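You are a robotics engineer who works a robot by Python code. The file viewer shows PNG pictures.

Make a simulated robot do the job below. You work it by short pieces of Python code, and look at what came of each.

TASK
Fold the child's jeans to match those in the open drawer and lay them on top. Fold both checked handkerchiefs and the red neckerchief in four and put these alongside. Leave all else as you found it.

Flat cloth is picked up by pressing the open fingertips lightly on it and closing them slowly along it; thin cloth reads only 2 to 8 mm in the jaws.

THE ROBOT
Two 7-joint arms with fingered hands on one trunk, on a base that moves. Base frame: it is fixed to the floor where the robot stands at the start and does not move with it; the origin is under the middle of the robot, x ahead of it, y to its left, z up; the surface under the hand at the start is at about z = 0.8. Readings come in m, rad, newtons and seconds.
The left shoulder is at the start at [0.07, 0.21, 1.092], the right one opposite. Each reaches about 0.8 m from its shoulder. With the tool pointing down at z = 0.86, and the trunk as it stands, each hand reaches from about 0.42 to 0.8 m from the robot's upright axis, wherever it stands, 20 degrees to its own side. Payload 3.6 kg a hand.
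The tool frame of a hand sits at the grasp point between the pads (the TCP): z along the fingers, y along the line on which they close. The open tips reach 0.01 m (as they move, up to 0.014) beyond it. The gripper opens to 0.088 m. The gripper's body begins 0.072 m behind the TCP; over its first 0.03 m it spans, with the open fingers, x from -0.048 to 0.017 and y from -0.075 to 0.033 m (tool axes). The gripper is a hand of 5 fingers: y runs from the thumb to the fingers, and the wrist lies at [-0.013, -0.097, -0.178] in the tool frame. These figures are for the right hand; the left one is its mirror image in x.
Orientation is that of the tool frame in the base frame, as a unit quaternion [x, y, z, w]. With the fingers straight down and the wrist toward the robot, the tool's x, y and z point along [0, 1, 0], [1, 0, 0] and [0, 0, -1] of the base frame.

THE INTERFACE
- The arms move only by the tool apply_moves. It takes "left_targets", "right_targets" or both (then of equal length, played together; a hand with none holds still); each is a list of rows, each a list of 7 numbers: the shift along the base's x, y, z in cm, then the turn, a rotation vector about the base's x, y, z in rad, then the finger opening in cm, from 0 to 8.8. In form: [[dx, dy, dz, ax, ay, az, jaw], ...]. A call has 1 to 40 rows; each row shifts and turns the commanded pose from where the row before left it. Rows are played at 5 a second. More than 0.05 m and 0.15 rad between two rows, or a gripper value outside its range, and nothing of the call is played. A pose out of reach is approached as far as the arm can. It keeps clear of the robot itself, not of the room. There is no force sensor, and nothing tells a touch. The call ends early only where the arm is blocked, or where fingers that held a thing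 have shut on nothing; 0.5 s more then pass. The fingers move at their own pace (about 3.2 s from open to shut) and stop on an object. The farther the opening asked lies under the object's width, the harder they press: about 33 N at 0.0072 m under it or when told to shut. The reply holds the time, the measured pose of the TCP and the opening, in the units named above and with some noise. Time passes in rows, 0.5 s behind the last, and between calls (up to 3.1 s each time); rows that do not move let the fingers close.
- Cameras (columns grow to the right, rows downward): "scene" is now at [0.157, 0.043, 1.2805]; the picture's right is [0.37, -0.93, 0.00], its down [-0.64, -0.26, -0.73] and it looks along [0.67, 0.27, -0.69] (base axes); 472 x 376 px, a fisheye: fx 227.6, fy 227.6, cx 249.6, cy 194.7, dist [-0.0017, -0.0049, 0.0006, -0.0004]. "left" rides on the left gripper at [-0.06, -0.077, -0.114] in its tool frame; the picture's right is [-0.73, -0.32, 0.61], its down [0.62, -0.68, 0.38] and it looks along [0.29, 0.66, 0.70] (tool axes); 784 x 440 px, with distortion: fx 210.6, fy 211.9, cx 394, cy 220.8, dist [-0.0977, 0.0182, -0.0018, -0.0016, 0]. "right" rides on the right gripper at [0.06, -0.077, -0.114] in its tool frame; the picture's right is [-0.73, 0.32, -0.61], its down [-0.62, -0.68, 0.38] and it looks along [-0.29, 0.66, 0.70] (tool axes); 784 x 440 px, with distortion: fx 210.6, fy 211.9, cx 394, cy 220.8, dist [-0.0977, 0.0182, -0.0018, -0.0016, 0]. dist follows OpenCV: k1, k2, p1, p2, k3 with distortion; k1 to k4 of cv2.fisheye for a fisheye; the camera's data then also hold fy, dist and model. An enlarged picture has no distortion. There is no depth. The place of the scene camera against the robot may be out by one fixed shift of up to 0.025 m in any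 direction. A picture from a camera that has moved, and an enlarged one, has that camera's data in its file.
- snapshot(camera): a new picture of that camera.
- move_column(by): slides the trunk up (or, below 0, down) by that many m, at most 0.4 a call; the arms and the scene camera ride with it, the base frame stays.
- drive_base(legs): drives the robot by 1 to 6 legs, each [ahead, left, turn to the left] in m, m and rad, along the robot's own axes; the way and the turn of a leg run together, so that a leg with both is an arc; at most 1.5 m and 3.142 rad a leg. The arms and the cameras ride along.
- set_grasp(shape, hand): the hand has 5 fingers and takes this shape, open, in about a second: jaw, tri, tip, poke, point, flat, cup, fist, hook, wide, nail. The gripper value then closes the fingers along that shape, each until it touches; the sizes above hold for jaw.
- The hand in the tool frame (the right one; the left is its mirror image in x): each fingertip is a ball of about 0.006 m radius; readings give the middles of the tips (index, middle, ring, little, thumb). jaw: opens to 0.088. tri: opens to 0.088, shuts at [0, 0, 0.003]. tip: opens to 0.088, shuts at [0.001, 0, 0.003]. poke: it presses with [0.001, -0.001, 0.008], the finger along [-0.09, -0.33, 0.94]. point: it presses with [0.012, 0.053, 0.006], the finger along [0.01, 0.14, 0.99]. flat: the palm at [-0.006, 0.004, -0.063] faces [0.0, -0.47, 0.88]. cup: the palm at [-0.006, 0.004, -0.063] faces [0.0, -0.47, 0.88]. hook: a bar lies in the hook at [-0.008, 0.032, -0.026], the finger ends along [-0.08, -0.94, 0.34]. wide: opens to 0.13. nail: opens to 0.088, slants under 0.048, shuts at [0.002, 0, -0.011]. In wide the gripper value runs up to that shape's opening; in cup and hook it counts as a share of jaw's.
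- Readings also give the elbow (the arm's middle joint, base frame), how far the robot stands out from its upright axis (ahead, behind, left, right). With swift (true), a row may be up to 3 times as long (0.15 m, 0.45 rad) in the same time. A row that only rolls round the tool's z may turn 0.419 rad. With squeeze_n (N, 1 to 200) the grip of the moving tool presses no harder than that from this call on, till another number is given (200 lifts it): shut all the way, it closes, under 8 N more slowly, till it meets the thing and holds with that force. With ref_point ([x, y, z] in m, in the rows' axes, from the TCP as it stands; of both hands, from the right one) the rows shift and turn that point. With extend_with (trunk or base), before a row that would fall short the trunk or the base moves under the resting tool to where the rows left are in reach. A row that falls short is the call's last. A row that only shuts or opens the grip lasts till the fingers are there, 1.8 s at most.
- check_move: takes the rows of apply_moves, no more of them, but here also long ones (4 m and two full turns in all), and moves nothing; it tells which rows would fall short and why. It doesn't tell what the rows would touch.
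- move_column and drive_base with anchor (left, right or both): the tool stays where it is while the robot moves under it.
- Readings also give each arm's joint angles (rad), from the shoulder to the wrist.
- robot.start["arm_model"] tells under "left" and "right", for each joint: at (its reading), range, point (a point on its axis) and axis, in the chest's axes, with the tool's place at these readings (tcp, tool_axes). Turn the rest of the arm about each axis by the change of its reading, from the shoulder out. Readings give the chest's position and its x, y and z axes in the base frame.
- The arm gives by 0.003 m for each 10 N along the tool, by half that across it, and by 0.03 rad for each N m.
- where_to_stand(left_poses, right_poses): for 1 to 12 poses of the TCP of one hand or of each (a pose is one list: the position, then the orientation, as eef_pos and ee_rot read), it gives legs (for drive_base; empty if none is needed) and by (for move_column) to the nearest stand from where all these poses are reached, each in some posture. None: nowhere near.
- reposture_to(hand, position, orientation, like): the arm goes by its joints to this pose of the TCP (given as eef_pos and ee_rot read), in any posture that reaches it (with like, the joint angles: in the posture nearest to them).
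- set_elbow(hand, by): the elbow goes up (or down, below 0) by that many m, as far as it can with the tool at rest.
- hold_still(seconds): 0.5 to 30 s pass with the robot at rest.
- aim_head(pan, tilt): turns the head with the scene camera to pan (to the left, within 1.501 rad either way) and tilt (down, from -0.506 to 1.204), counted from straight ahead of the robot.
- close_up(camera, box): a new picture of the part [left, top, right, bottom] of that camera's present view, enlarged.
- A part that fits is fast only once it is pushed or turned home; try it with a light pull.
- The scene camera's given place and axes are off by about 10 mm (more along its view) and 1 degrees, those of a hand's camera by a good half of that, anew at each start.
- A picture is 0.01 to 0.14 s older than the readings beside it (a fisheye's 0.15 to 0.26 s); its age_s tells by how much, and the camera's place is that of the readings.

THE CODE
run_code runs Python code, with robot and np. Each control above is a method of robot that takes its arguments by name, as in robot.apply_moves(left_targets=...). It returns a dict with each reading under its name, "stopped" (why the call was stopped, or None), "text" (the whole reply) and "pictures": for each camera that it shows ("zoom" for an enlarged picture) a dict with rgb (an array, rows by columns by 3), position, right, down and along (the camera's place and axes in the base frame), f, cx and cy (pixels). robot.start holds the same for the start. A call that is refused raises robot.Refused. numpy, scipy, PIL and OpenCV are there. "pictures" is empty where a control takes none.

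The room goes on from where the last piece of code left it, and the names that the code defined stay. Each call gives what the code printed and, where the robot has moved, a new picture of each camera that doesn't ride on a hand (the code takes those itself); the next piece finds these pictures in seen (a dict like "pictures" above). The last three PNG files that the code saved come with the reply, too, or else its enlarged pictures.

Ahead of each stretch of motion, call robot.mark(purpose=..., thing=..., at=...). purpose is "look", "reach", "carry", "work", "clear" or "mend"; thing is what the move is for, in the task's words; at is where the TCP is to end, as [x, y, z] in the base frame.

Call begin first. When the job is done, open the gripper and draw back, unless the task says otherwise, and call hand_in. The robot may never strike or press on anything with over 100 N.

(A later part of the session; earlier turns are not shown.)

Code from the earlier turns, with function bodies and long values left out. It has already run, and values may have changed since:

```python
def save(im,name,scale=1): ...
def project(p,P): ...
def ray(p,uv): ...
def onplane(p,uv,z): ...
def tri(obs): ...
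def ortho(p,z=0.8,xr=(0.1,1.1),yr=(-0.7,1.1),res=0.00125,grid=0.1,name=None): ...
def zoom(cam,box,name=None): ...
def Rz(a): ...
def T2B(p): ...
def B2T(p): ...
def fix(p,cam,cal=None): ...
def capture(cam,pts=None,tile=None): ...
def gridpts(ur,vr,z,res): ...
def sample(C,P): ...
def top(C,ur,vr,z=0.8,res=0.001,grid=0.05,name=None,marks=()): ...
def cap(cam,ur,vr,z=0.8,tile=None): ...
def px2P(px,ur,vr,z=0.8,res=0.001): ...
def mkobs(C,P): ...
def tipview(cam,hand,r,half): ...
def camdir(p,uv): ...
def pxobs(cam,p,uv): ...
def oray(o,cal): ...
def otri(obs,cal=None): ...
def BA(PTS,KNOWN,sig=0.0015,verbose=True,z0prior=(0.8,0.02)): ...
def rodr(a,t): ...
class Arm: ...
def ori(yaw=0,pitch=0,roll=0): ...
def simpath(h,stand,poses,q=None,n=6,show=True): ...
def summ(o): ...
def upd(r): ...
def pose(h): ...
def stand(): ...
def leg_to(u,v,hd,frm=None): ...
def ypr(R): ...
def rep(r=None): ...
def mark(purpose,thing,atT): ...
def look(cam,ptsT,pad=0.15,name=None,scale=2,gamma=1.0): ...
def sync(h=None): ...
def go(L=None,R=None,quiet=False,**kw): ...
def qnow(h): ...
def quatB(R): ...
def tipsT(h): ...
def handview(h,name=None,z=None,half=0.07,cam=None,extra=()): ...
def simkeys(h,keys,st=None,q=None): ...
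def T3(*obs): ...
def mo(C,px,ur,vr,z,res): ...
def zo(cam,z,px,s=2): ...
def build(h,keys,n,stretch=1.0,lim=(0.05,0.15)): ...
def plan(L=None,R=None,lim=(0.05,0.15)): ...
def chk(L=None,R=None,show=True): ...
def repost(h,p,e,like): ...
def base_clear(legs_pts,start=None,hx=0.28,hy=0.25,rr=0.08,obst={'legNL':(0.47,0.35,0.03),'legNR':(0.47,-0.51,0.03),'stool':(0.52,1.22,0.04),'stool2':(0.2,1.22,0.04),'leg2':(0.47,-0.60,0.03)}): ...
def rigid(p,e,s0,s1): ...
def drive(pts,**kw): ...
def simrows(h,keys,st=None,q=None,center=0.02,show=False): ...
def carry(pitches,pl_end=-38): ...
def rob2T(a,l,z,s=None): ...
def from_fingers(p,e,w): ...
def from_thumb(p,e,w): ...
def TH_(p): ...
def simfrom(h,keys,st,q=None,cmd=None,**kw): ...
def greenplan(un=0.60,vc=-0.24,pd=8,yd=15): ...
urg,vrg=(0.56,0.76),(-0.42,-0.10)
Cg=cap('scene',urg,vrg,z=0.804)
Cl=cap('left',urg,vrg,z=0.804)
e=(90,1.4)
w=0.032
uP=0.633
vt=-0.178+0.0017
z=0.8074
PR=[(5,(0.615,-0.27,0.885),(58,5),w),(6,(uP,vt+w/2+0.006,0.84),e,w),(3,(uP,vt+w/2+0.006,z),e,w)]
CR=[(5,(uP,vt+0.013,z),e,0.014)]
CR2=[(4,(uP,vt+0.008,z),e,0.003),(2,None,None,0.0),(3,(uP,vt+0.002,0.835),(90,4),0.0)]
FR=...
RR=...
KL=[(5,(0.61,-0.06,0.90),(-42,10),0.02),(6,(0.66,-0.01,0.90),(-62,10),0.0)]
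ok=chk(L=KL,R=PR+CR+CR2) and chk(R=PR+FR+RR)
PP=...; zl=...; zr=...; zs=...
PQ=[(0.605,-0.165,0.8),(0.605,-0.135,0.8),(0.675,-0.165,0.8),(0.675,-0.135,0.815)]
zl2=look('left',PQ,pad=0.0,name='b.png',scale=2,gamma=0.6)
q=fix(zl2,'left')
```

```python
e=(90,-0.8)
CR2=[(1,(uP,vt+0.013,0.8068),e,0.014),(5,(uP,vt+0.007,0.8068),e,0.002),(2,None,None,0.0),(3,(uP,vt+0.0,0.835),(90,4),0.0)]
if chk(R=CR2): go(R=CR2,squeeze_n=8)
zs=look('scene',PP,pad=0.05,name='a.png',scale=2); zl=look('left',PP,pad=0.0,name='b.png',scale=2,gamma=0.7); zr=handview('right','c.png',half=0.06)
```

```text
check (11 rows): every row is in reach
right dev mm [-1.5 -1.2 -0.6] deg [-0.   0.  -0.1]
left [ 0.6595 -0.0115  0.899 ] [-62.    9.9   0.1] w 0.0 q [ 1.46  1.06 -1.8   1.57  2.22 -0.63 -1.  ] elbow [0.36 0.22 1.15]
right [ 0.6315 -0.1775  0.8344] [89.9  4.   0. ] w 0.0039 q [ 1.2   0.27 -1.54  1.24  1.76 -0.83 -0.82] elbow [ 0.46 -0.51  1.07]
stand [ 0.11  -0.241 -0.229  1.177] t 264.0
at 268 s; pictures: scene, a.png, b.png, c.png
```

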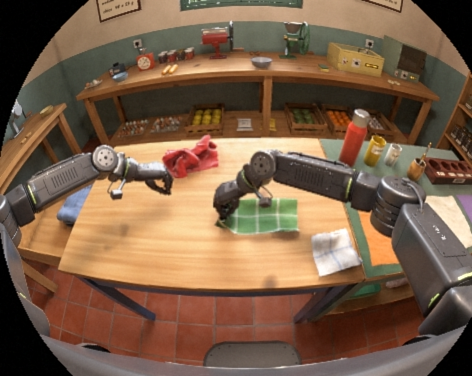

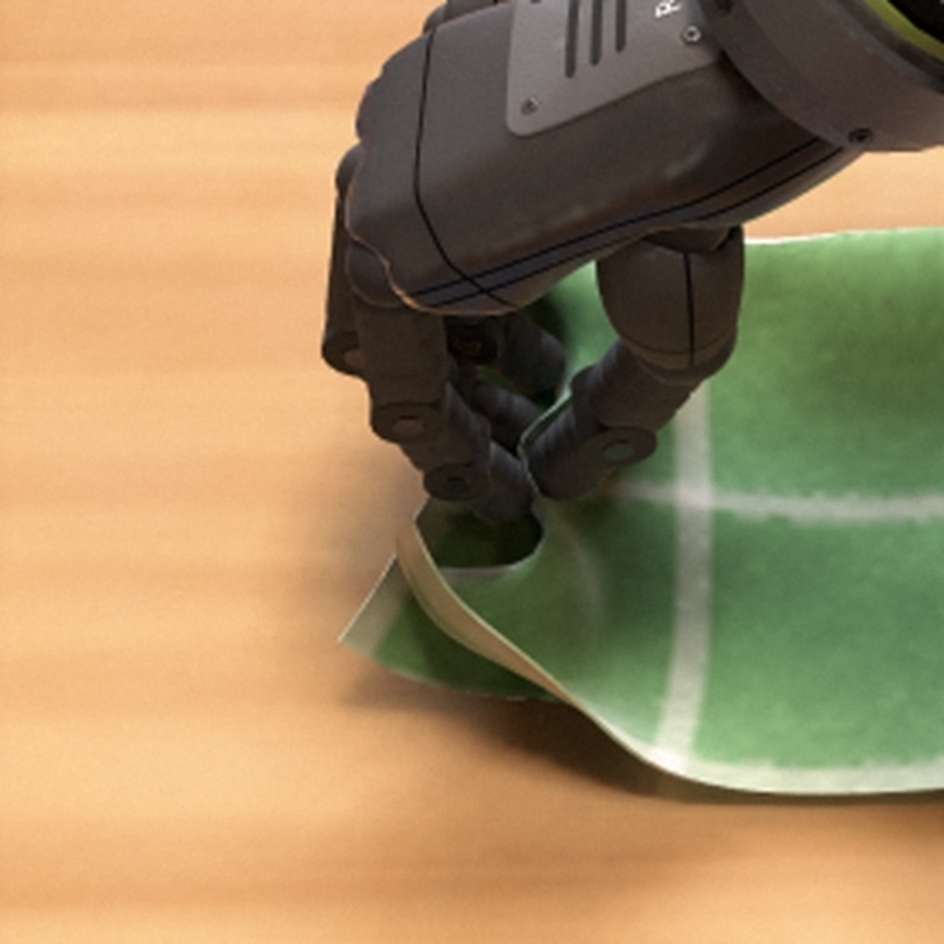

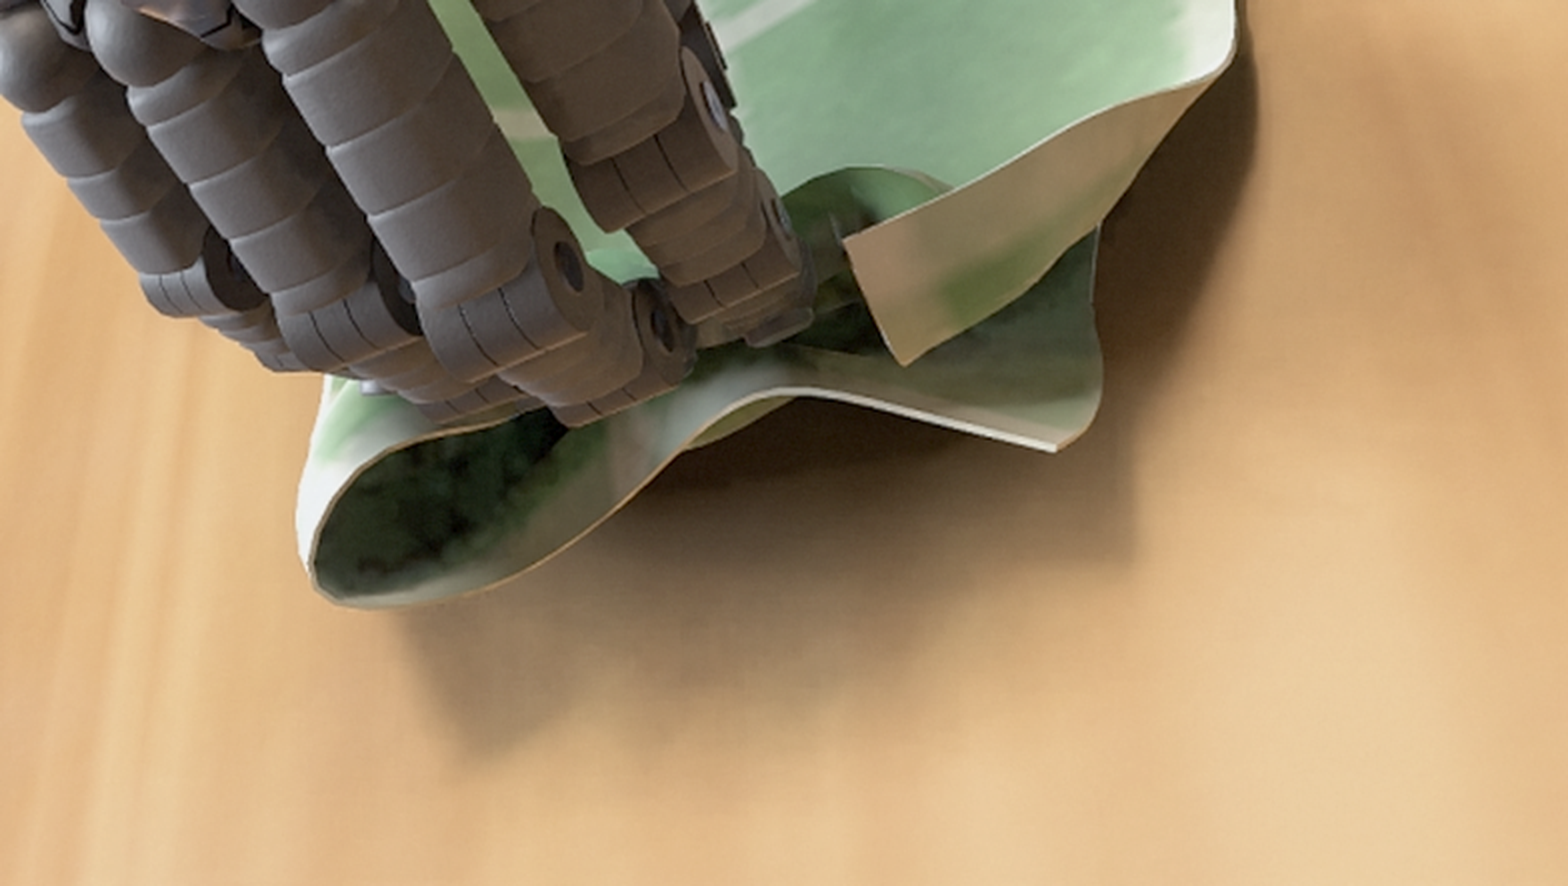

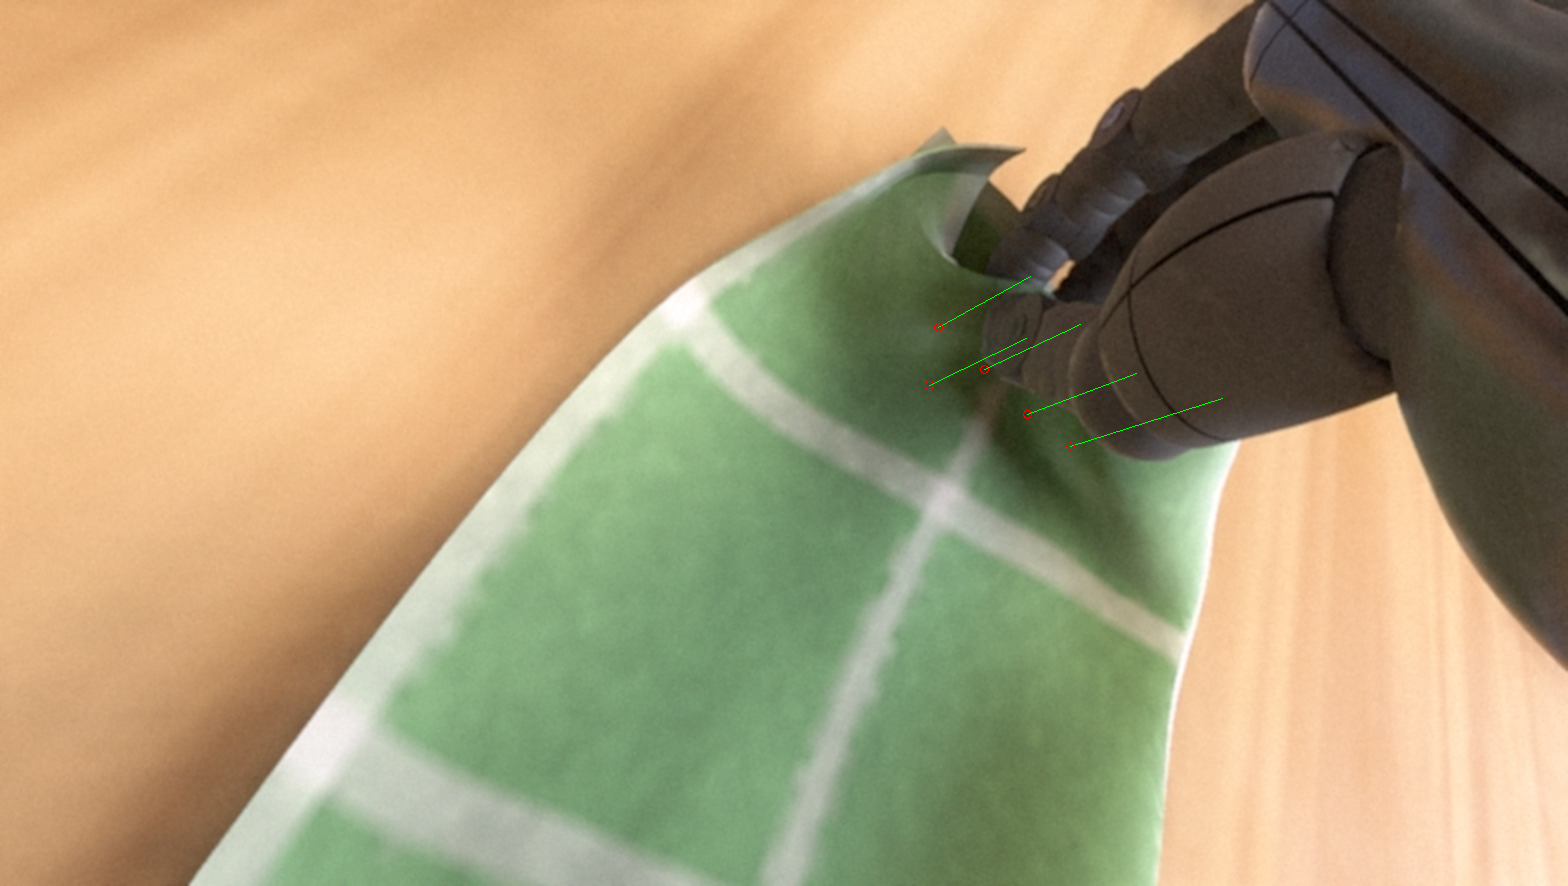

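```python
FR1=[(3,(uP,-0.208,0.872),(90,10),0.0),(3,(uP,-0.262,0.893),(90,17),0.0)]
mark('work','green checked handkerchief',(uP,-0.363,0.825))
if chk(R=FR1): go(R=FR1)
PP2=[(0.57,-0.30,0.8),(0.57,-0.18,0.8),(0.72,-0.30,0.8),(0.72,-0.18,0.83),(0.63,-0.26,0.91)]
zs=look('scene',PP2,pad=0.05,name='a.png',scale=2); zl=look('left',PP2,pad=0.0,name='b.png',scale=2,gamma=0.7)
```

```text
check (6 rows): every row is in reach
right dev mm [-1.9 -2.5 -0.8] deg [ 0.1 -0.2 -0.3]
left [ 0.6594 -0.0121  0.899 ] [-62.    9.9   0.1] w 0.0 q [ 1.46  1.06 -1.79  1.57  2.22 -0.63 -1.  ] elbow [0.36 0.22 1.15]
right [ 0.6311 -0.2645  0.8922] [89.7 17.1 -0.2] w 0.0039 q [ 1.12  0.6  -1.34  1.46  1.99 -0.88 -1.06] elbow [ 0.42 -0.6   1.07]
stand [ 0.11  -0.241 -0.229  1.177] t 270.1
at 272 s; pictures: scene, a.png, b.png
```

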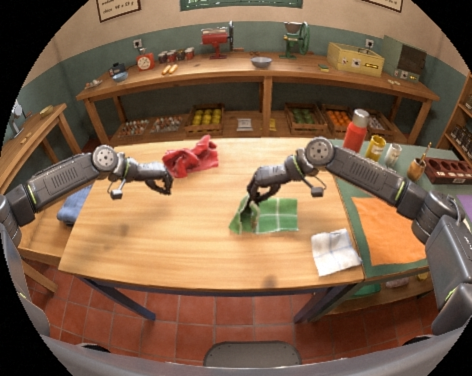

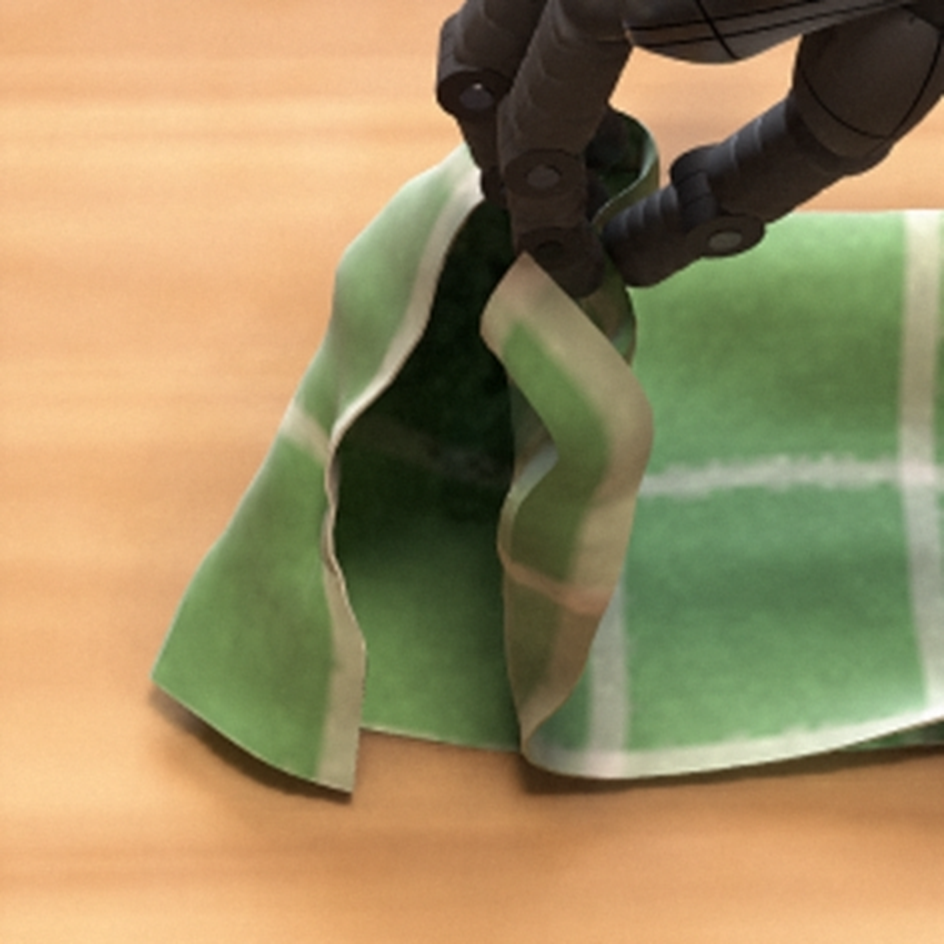

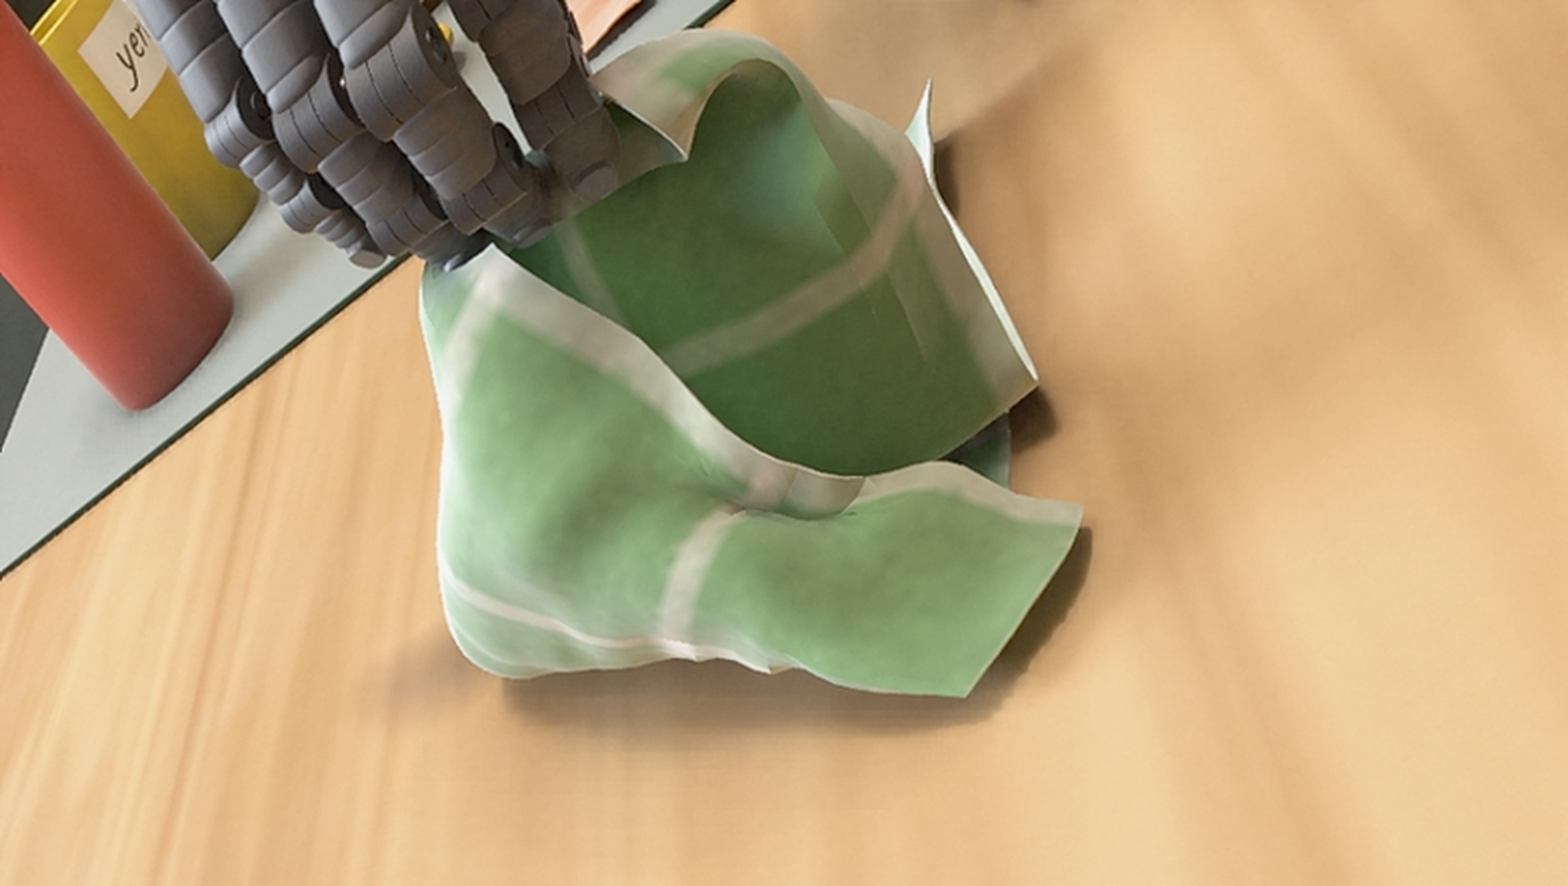

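```python
FR2=[(4,(uP+0.001,-0.335,0.872),(90,27),0.0),(4,(uP+0.002,-0.374,0.826),(90,33),0.0)]
KL=[(8,(0.655,-0.10,0.885),(-75,14),0.0)]
mark('work','green checked handkerchief',(uP,-0.374,0.826))
if chk(L=KL,R=FR2): go(L=KL,R=FR2)
PP2=[(0.565,-0.40,0.8),(0.565,-0.21,0.8),(0.72,-0.40,0.8),(0.72,-0.21,0.83)]
zs=look('scene',PP2,pad=0.05,name='a.png',scale=2); zl=look('left',PP2,pad=0.0,name='b.png',scale=2,gamma=0.7); zr=look('right',PP2,pad=0.0,name='c.png',scale=2,gamma=0.7)
```

```text
check (8 rows): every row is in reach
left dev mm [-0.6 -1.9 -0.7] deg [0.1 0.2 0.3]
right dev mm [-0.6 -1.4 -0.5] deg [-0.  -0.1 -0.2]
left [ 0.6544 -0.1019  0.8843] [-74.7  13.9  -0.2] w 0.0 q [ 1.37  0.88 -1.73  1.52  2.3  -0.66 -1.17] elbow [0.39 0.18 1.13]
right [ 0.6344 -0.3754  0.8255] [89.9 33.  -0.2] w 0.0039 q [ 0.82  0.67 -1.08  1.1   2.37 -1.15 -1.72] elbow [ 0.37 -0.63  1.01]
stand [ 0.11  -0.241 -0.229  1.178] t 276.0
at 280 s; pictures: scene, a.png, b.png, c.png
```

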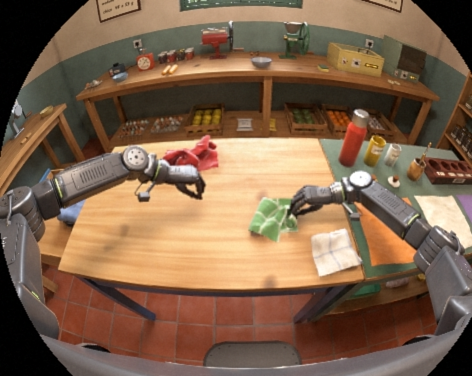

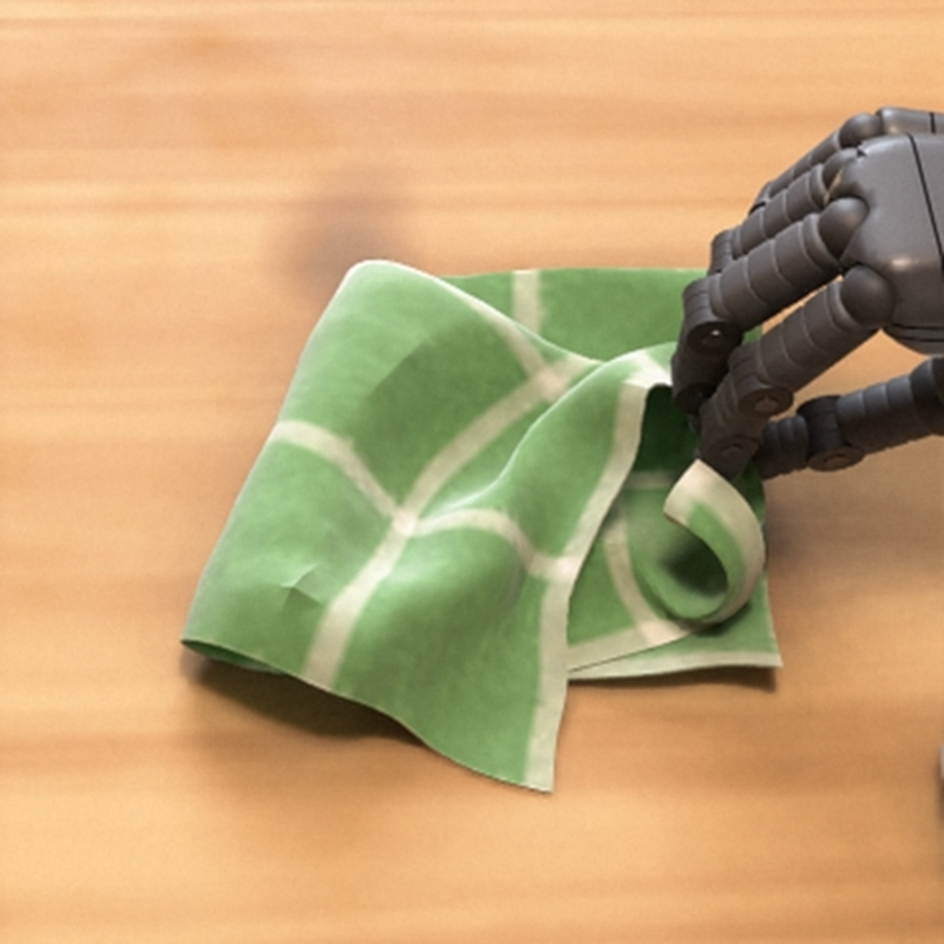

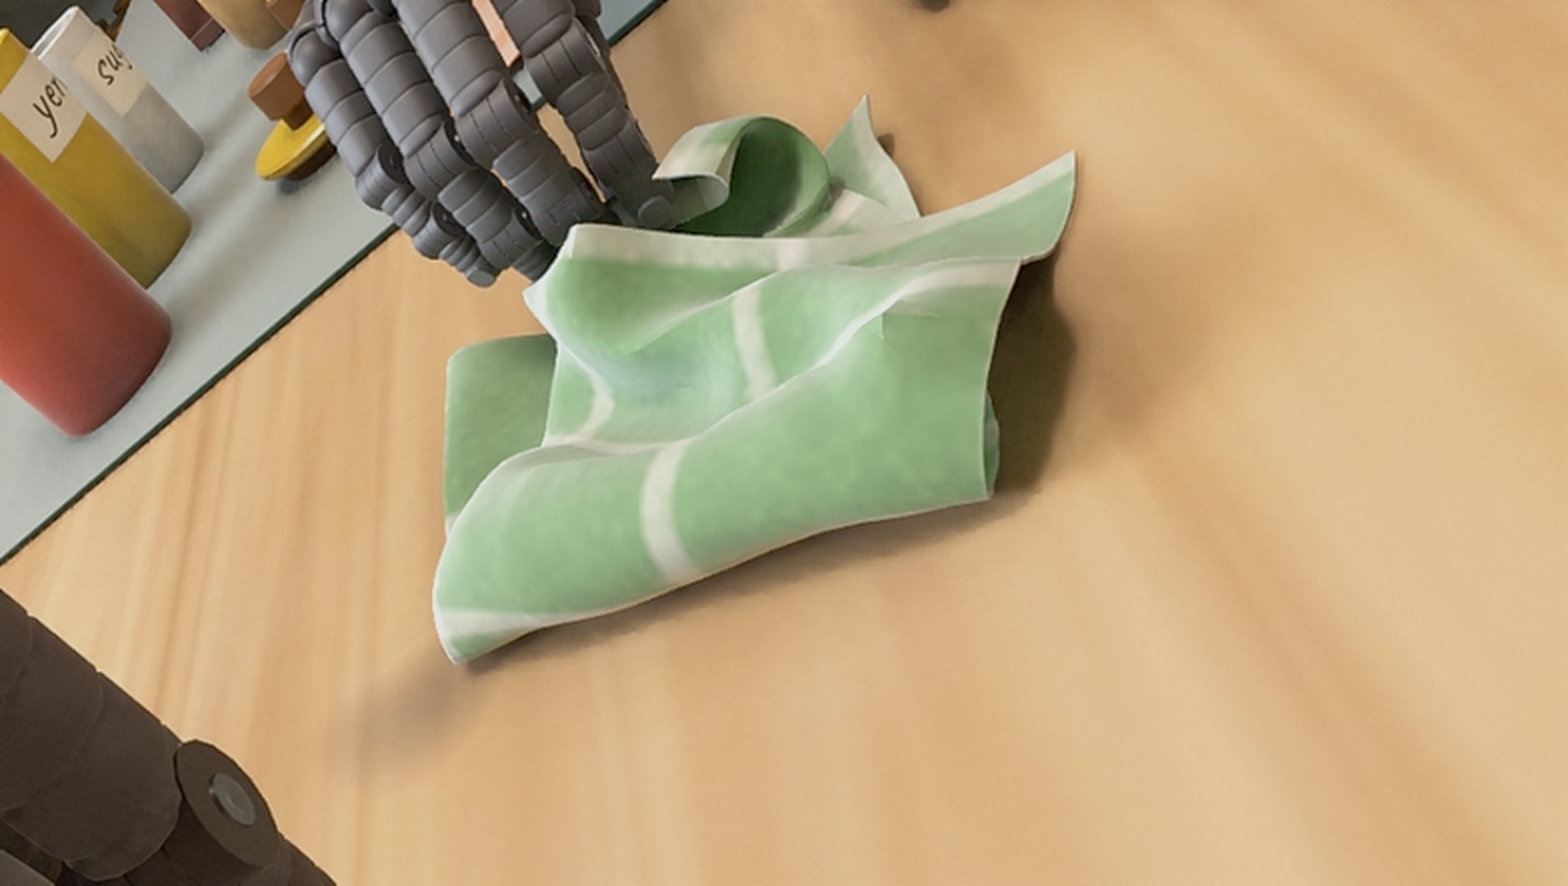

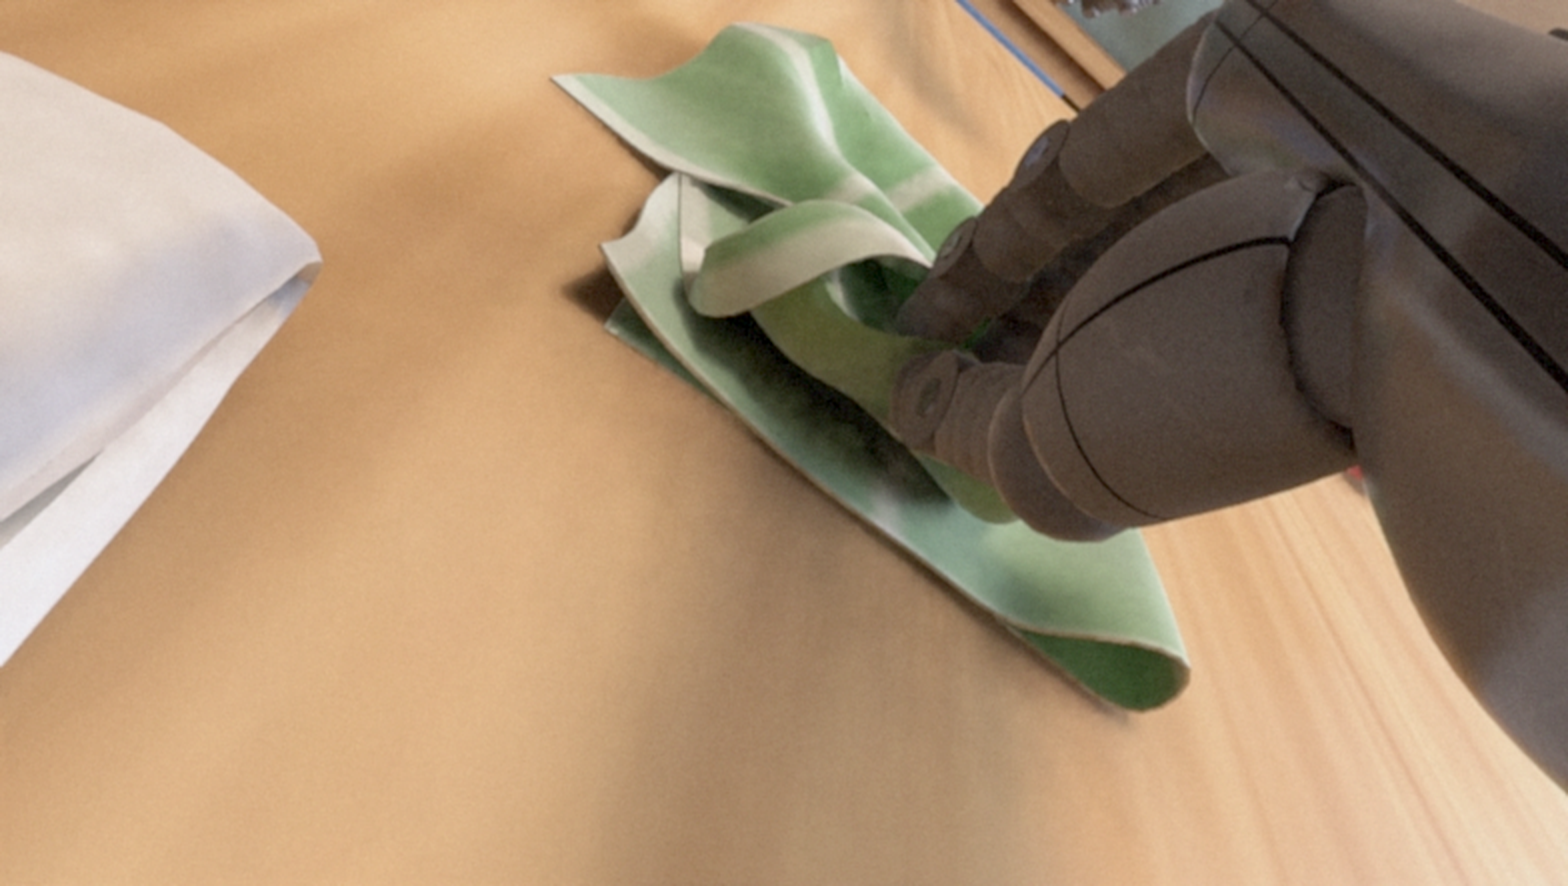

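```python
RR=[(3,from_thumb((uP+0.002,-0.381,0.8150),(90,30),0.024),(90,30),0.024),(6,from_thumb((uP-0.004,-0.435,0.8150),(90,18),0.024),(90,18),0.024),(3,(0.63,-0.44,0.865),(88,26),0.03)]
mark('clear','green checked handkerchief',RR[-1][1])
if chk(R=RR): go(R=RR)
PP2=[(0.555,-0.41,0.8),(0.555,-0.22,0.8),(0.72,-0.41,0.8),(0.72,-0.22,0.83)]
zs=look('scene',PP2,pad=0.05,name='a.png',scale=2); zl=look('left',PP2,pad=0.0,name='b.png',scale=2,gamma=0.7); zr=look('right',PP2,pad=0.0,name='c.png',scale=2,gamma=0.7)
```

```text
check (12 rows): every row is in reach
right dev mm [-1.6 -2.   0.3] deg [ 0.1 -0.   0.1]
left [ 0.6543 -0.1021  0.8843] [-74.7  13.9  -0.2] w 0.0 q [ 1.37  0.88 -1.73  1.52  2.3  -0.66 -1.17] elbow [0.39 0.18 1.13]
right [ 0.6284 -0.442   0.8653] [88.1 26.1 -0. ] w 0.0304 q [ 0.89  0.87 -1.1   1.26  2.33 -1.17 -1.59] elbow [ 0.36 -0.67  1.05]
stand [ 0.11  -0.241 -0.229  1.178] t 283.2
at 287 s; pictures: scene, a.png, b.png, c.png
```

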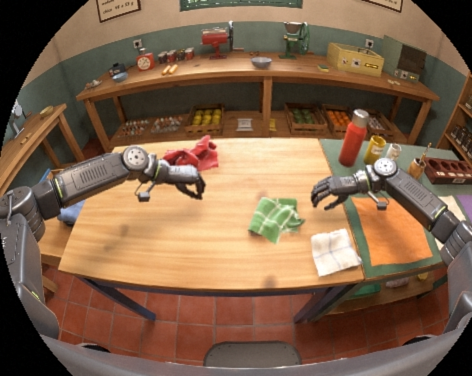

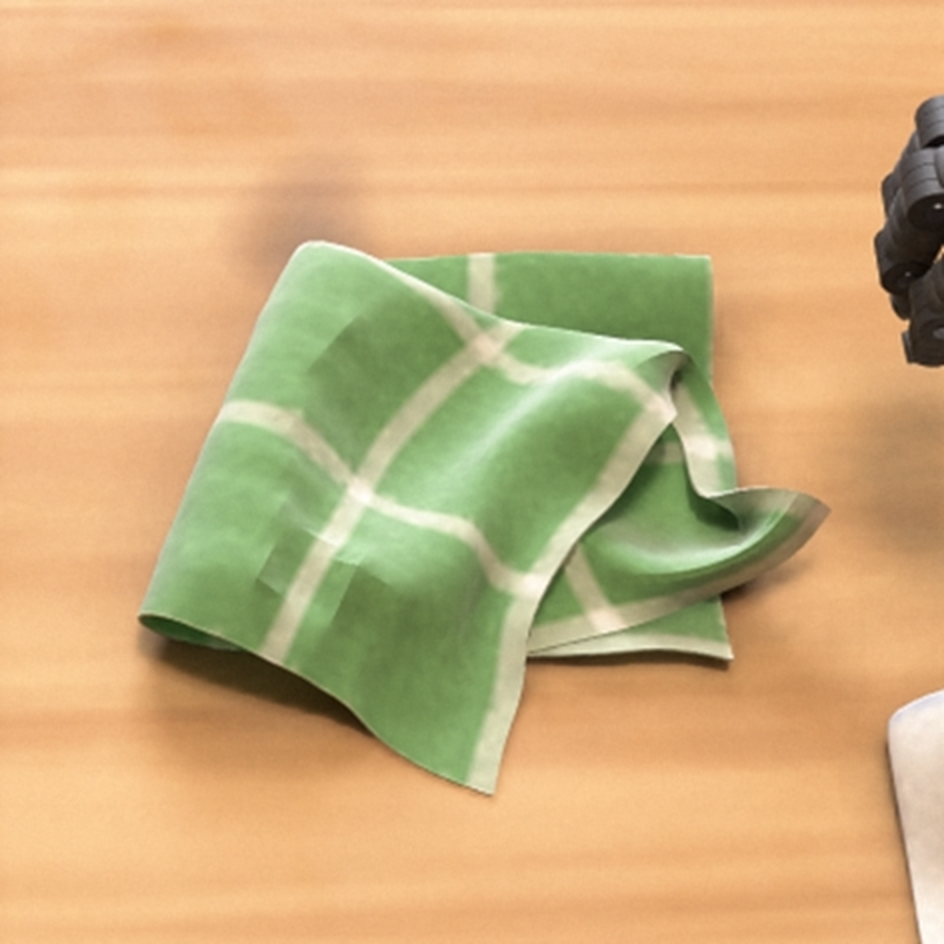

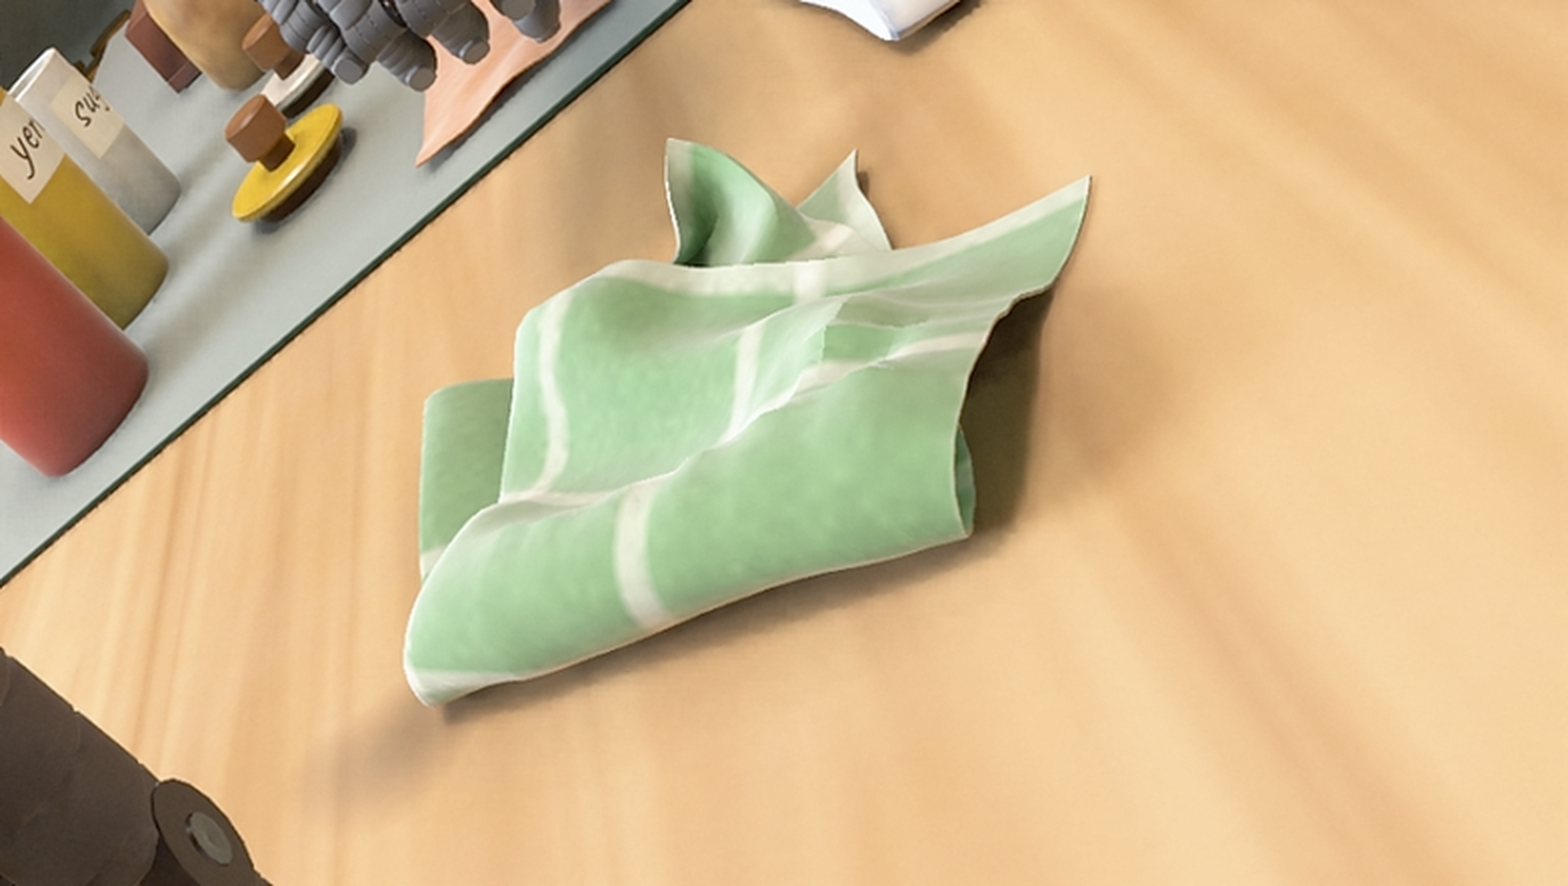

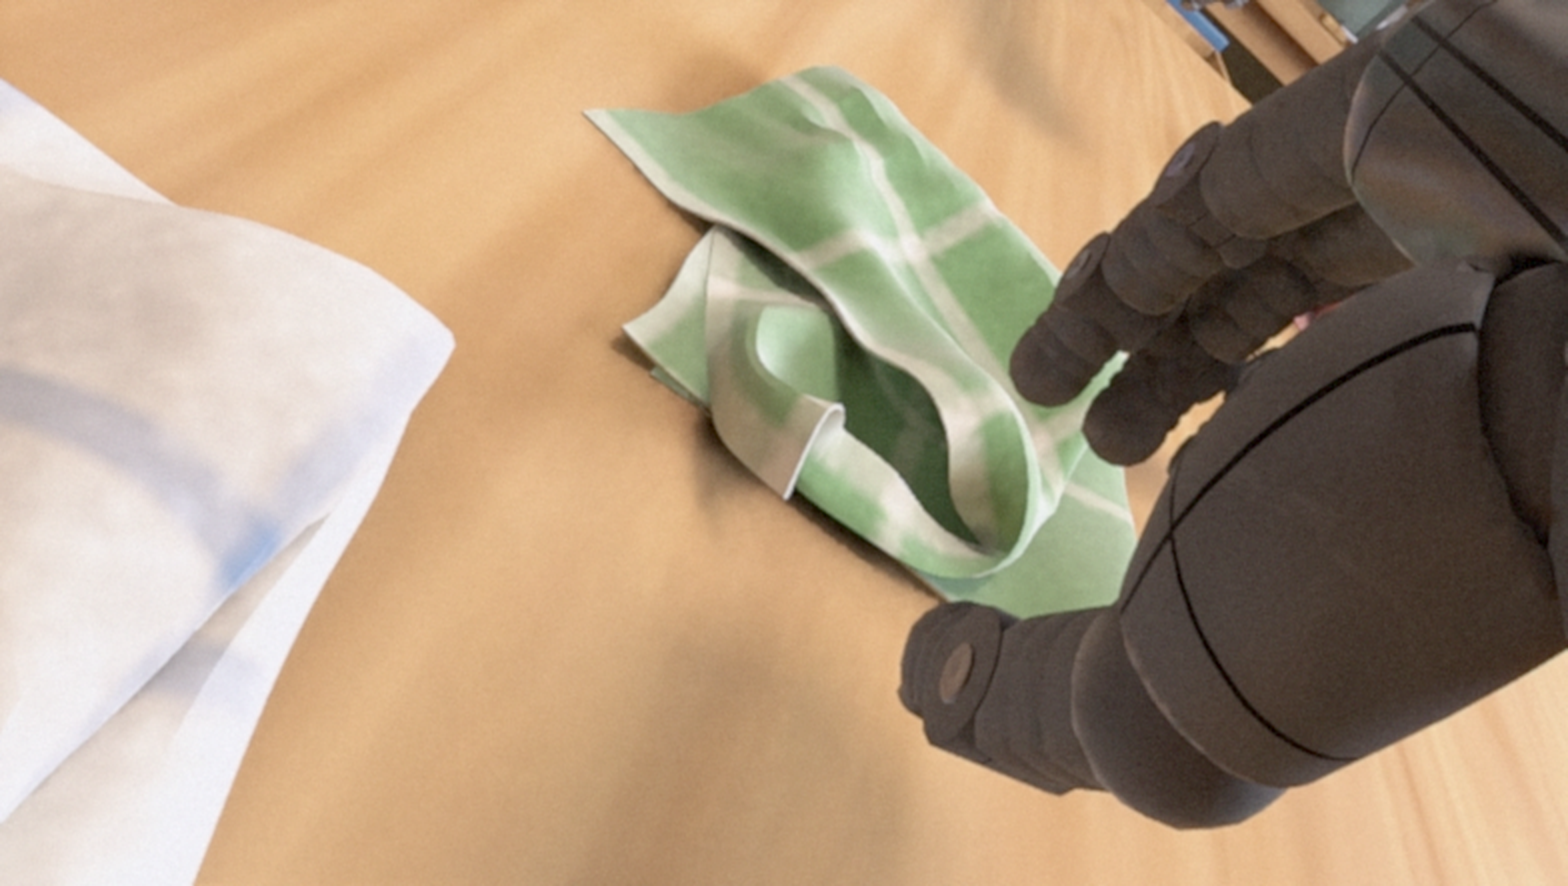

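```python
S=lambda p:zo('scene',zs,p); Lc=lambda p:zo('left',zl,p); Rc=lambda p:zo('right',zr,p)
for nm,o in [('4th corner',(S((494,795)),Lc((1091,177)),Rc((584,110)))),('4th hem stripe',(S((548,590)),Rc((797,272)))),('4th apex',(S((676,413)),Rc((948,425)))),
  ('3rd corner',(S((830,510)),Rc((788,498)))),('3rd kink',(S((708,497)),Rc((843,428)))),('3rd hem top',(S((765,487)),Rc((836,405)))),('2nd corner',(S((733,659)),Lc((857,149)),Rc((622,328)))),
  ('fold near',(S((140,617)),Lc((968,537)))),('cross',(S((357,492)),Rc((915,252)))),('3rd stripe near edge',(S((615,628)),Rc((707,287))))]:
    print(nm,*T3(*o))
for px in [(710,257),(312,242),(228,410)]:
    print(px,[B2T(onplane(fix(zs,'scene'),np.array(px)/2-0.5,z)).round(3).tolist() for z in (0.815,0.83)])
z5=look('right',[(0.58,-0.41,0.8),(0.58,-0.33,0.8),(0.68,-0.40,0.8),(0.66,-0.35,0.835)],pad=0.0,name='c.png',scale=2,gamma=0.7)
```

```text
4th corner [ 0.548 -0.318  0.8  ] [0.7 1.2 1.4]
4th hem stripe [ 0.6   -0.336  0.81 ] [1.3 1.3]
4th apex [ 0.638 -0.371  0.825] [1.6 1.6]
3rd corner [ 0.615 -0.406  0.817] [0.6 0.6]
3rd kink [ 0.621 -0.378  0.814] [0.6 0.6]
3rd hem top [ 0.615 -0.389  0.826] [1.5 1.5]
2nd corner [ 0.58  -0.379  0.805] [0.8 0.8 1.3]
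fold near [ 0.594 -0.236  0.805] [1. 1.]
cross [ 0.626 -0.291  0.811] [0.8 0.8]
3rd stripe near edge [ 0.589 -0.352  0.805] [1.2 1.2]
(710, 257) [[0.699, -0.39, 0.815], [0.686, -0.386, 0.83]]
(312, 242) [[0.706, -0.284, 0.815], [0.694, -0.283, 0.83]]
(228, 410) [[0.651, -0.259, 0.815], [0.639, -0.259, 0.83]]
at 289 s; pictures: c.png
```

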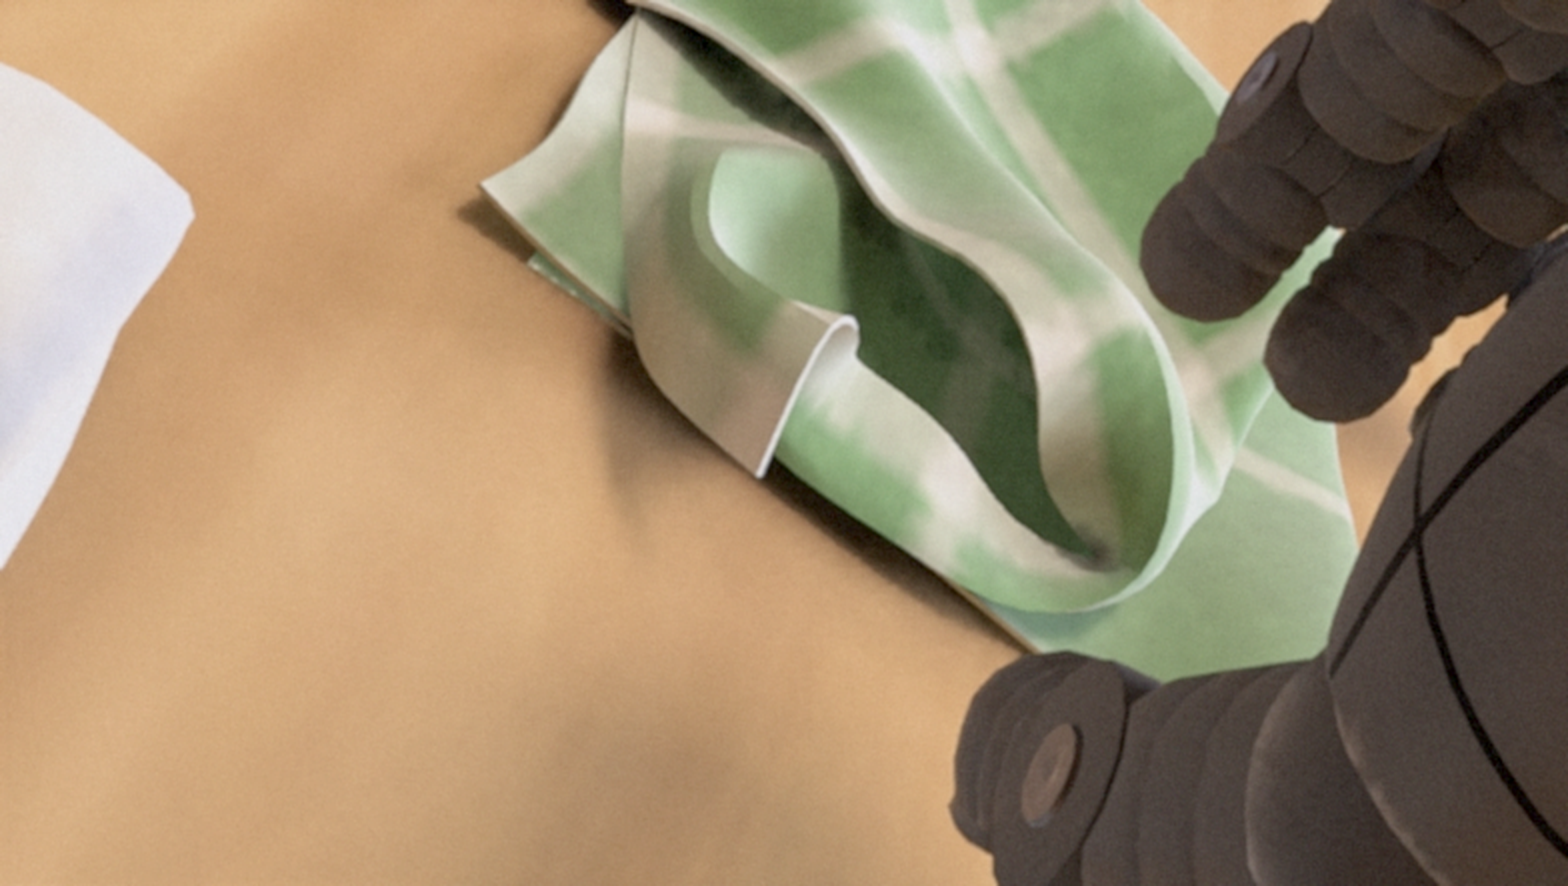

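```python
def match(o,poly,mk):
    poly=np.array(poly,float); best=None
    for a,b in zip(poly[:-1],poly[1:]):
        for t in np.linspace(0,1,12):
            X,er=T3(o,mk(tuple(a+(b-a)*t)))
            if best is None or er.sum()<best[1].sum(): best=(X,er)
    return best
hemS=[(494,795),(505,740),(524,680),(528,635),(548,590),(578,545),(612,505),(645,462),(676,413)]
for px in [(660,195),(720,225),(797,272),(835,310),(870,350),(915,378),(942,410)]:
    print(px,*match(Rc(px),hemS,S))
edgeS=[(494,795),(440,775),(385,745),(350,710),(290,670),(230,640),(180,620),(140,615)]
for px in [(1075,240),(1055,283),(1005,312),(978,350),(960,400),(952,460)]:
    print('edge',px,*match(Lc(px),edgeS,S))
```

```text
(660, 195) [ 0.569 -0.325  0.799] [0.1 0.1]
(720, 225) [ 0.583 -0.329  0.805] [0.1 0.1]
(797, 272) [ 0.601 -0.338  0.812] [0. 0.]
(835, 310) [ 0.61  -0.346  0.814] [0.1 0.1]
(870, 350) [ 0.62  -0.354  0.817] [0.2 0.2]
(915, 378) [ 0.628 -0.363  0.823] [0. 0.]
(942, 410) [ 0.635 -0.368  0.824] [0.2 0.2]
edge (1075, 240) [ 0.557 -0.303  0.799] [0. 0.]
edge (1055, 283) [ 0.563 -0.293  0.8  ] [0. 0.]
edge (1005, 312) [ 0.572 -0.277  0.811] [0. 0.]
edge (978, 350) [ 0.578 -0.263  0.817] [0. 0.]
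edge (960, 400) [ 0.584 -0.249  0.819] [0. 0.]
edge (952, 460) [ 0.59  -0.248  0.811] [0. 0.]
at 289 s; pictures: none, as the robot has not moved
```

```python
e=(52,34); w=0.026; n=np.array([np.cos(np.radians(52)),np.sin(np.radians(52)),0])
P0=np.array([0.639,-0.348,0.827])
KR=[(6,P0-0.03*n+[0,0,0.03],e,w),(2,P0-0.018*n+[0,0,0.004],e,w),(2,P0,e,w)]
CL=[(4,P0,e,0.0),(2,None,None,0.0)]
MV=[(3,(0.655,-0.366,0.848),(68,32),0.0),(4,(0.680,-0.380,0.845),(90,32),0.0),(3,(0.678,-0.378,0.828),(92,32),0.0)]
simrows('right',KR+CL+MV)
mark('mend','green checked handkerchief',P0)
if chk(R=KR+CL+MV):
    go(R=KR+CL,squeeze_n=5)
    zs=look('scene',PP2,pad=0.05,name='a.png',scale=2); zl=look('left',PP2,pad=0.0,name='b.png',scale=2,gamma=0.7); zr=handview('right','c.png',half=0.06)
```

```text
right err 0.000 margin 0.02 j6 q6 -1.39..-0.13 q2max 1.01 elbow zmin 1.01 end [ 0.96  0.44 -1.03  0.63  2.28 -1.39 -1.82] [ 0.42 -0.56  1.03]
check (26 rows): every row is in reach
right dev mm [-1.3 -1.5  0.1] deg [ 0.  -0.1  0.2]
left [ 0.6544 -0.1019  0.8843] [-74.7  13.9  -0.2] w 0.0 q [ 1.37  0.88 -1.73  1.52  2.3  -0.66 -1.16] elbow [0.39 0.18 1.13]
right [ 0.6377 -0.3495  0.8271] [52.2 34.1 -0.1] w 0.0073 q [ 0.69  0.89 -1.21  1.69  2.18 -0.13 -1.23] elbow [ 0.32 -0.68  1.02]
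stand [ 0.11  -0.241 -0.229  1.177] t 295.8
at 300 s; pictures: scene, a.png, b.png, c.png
```

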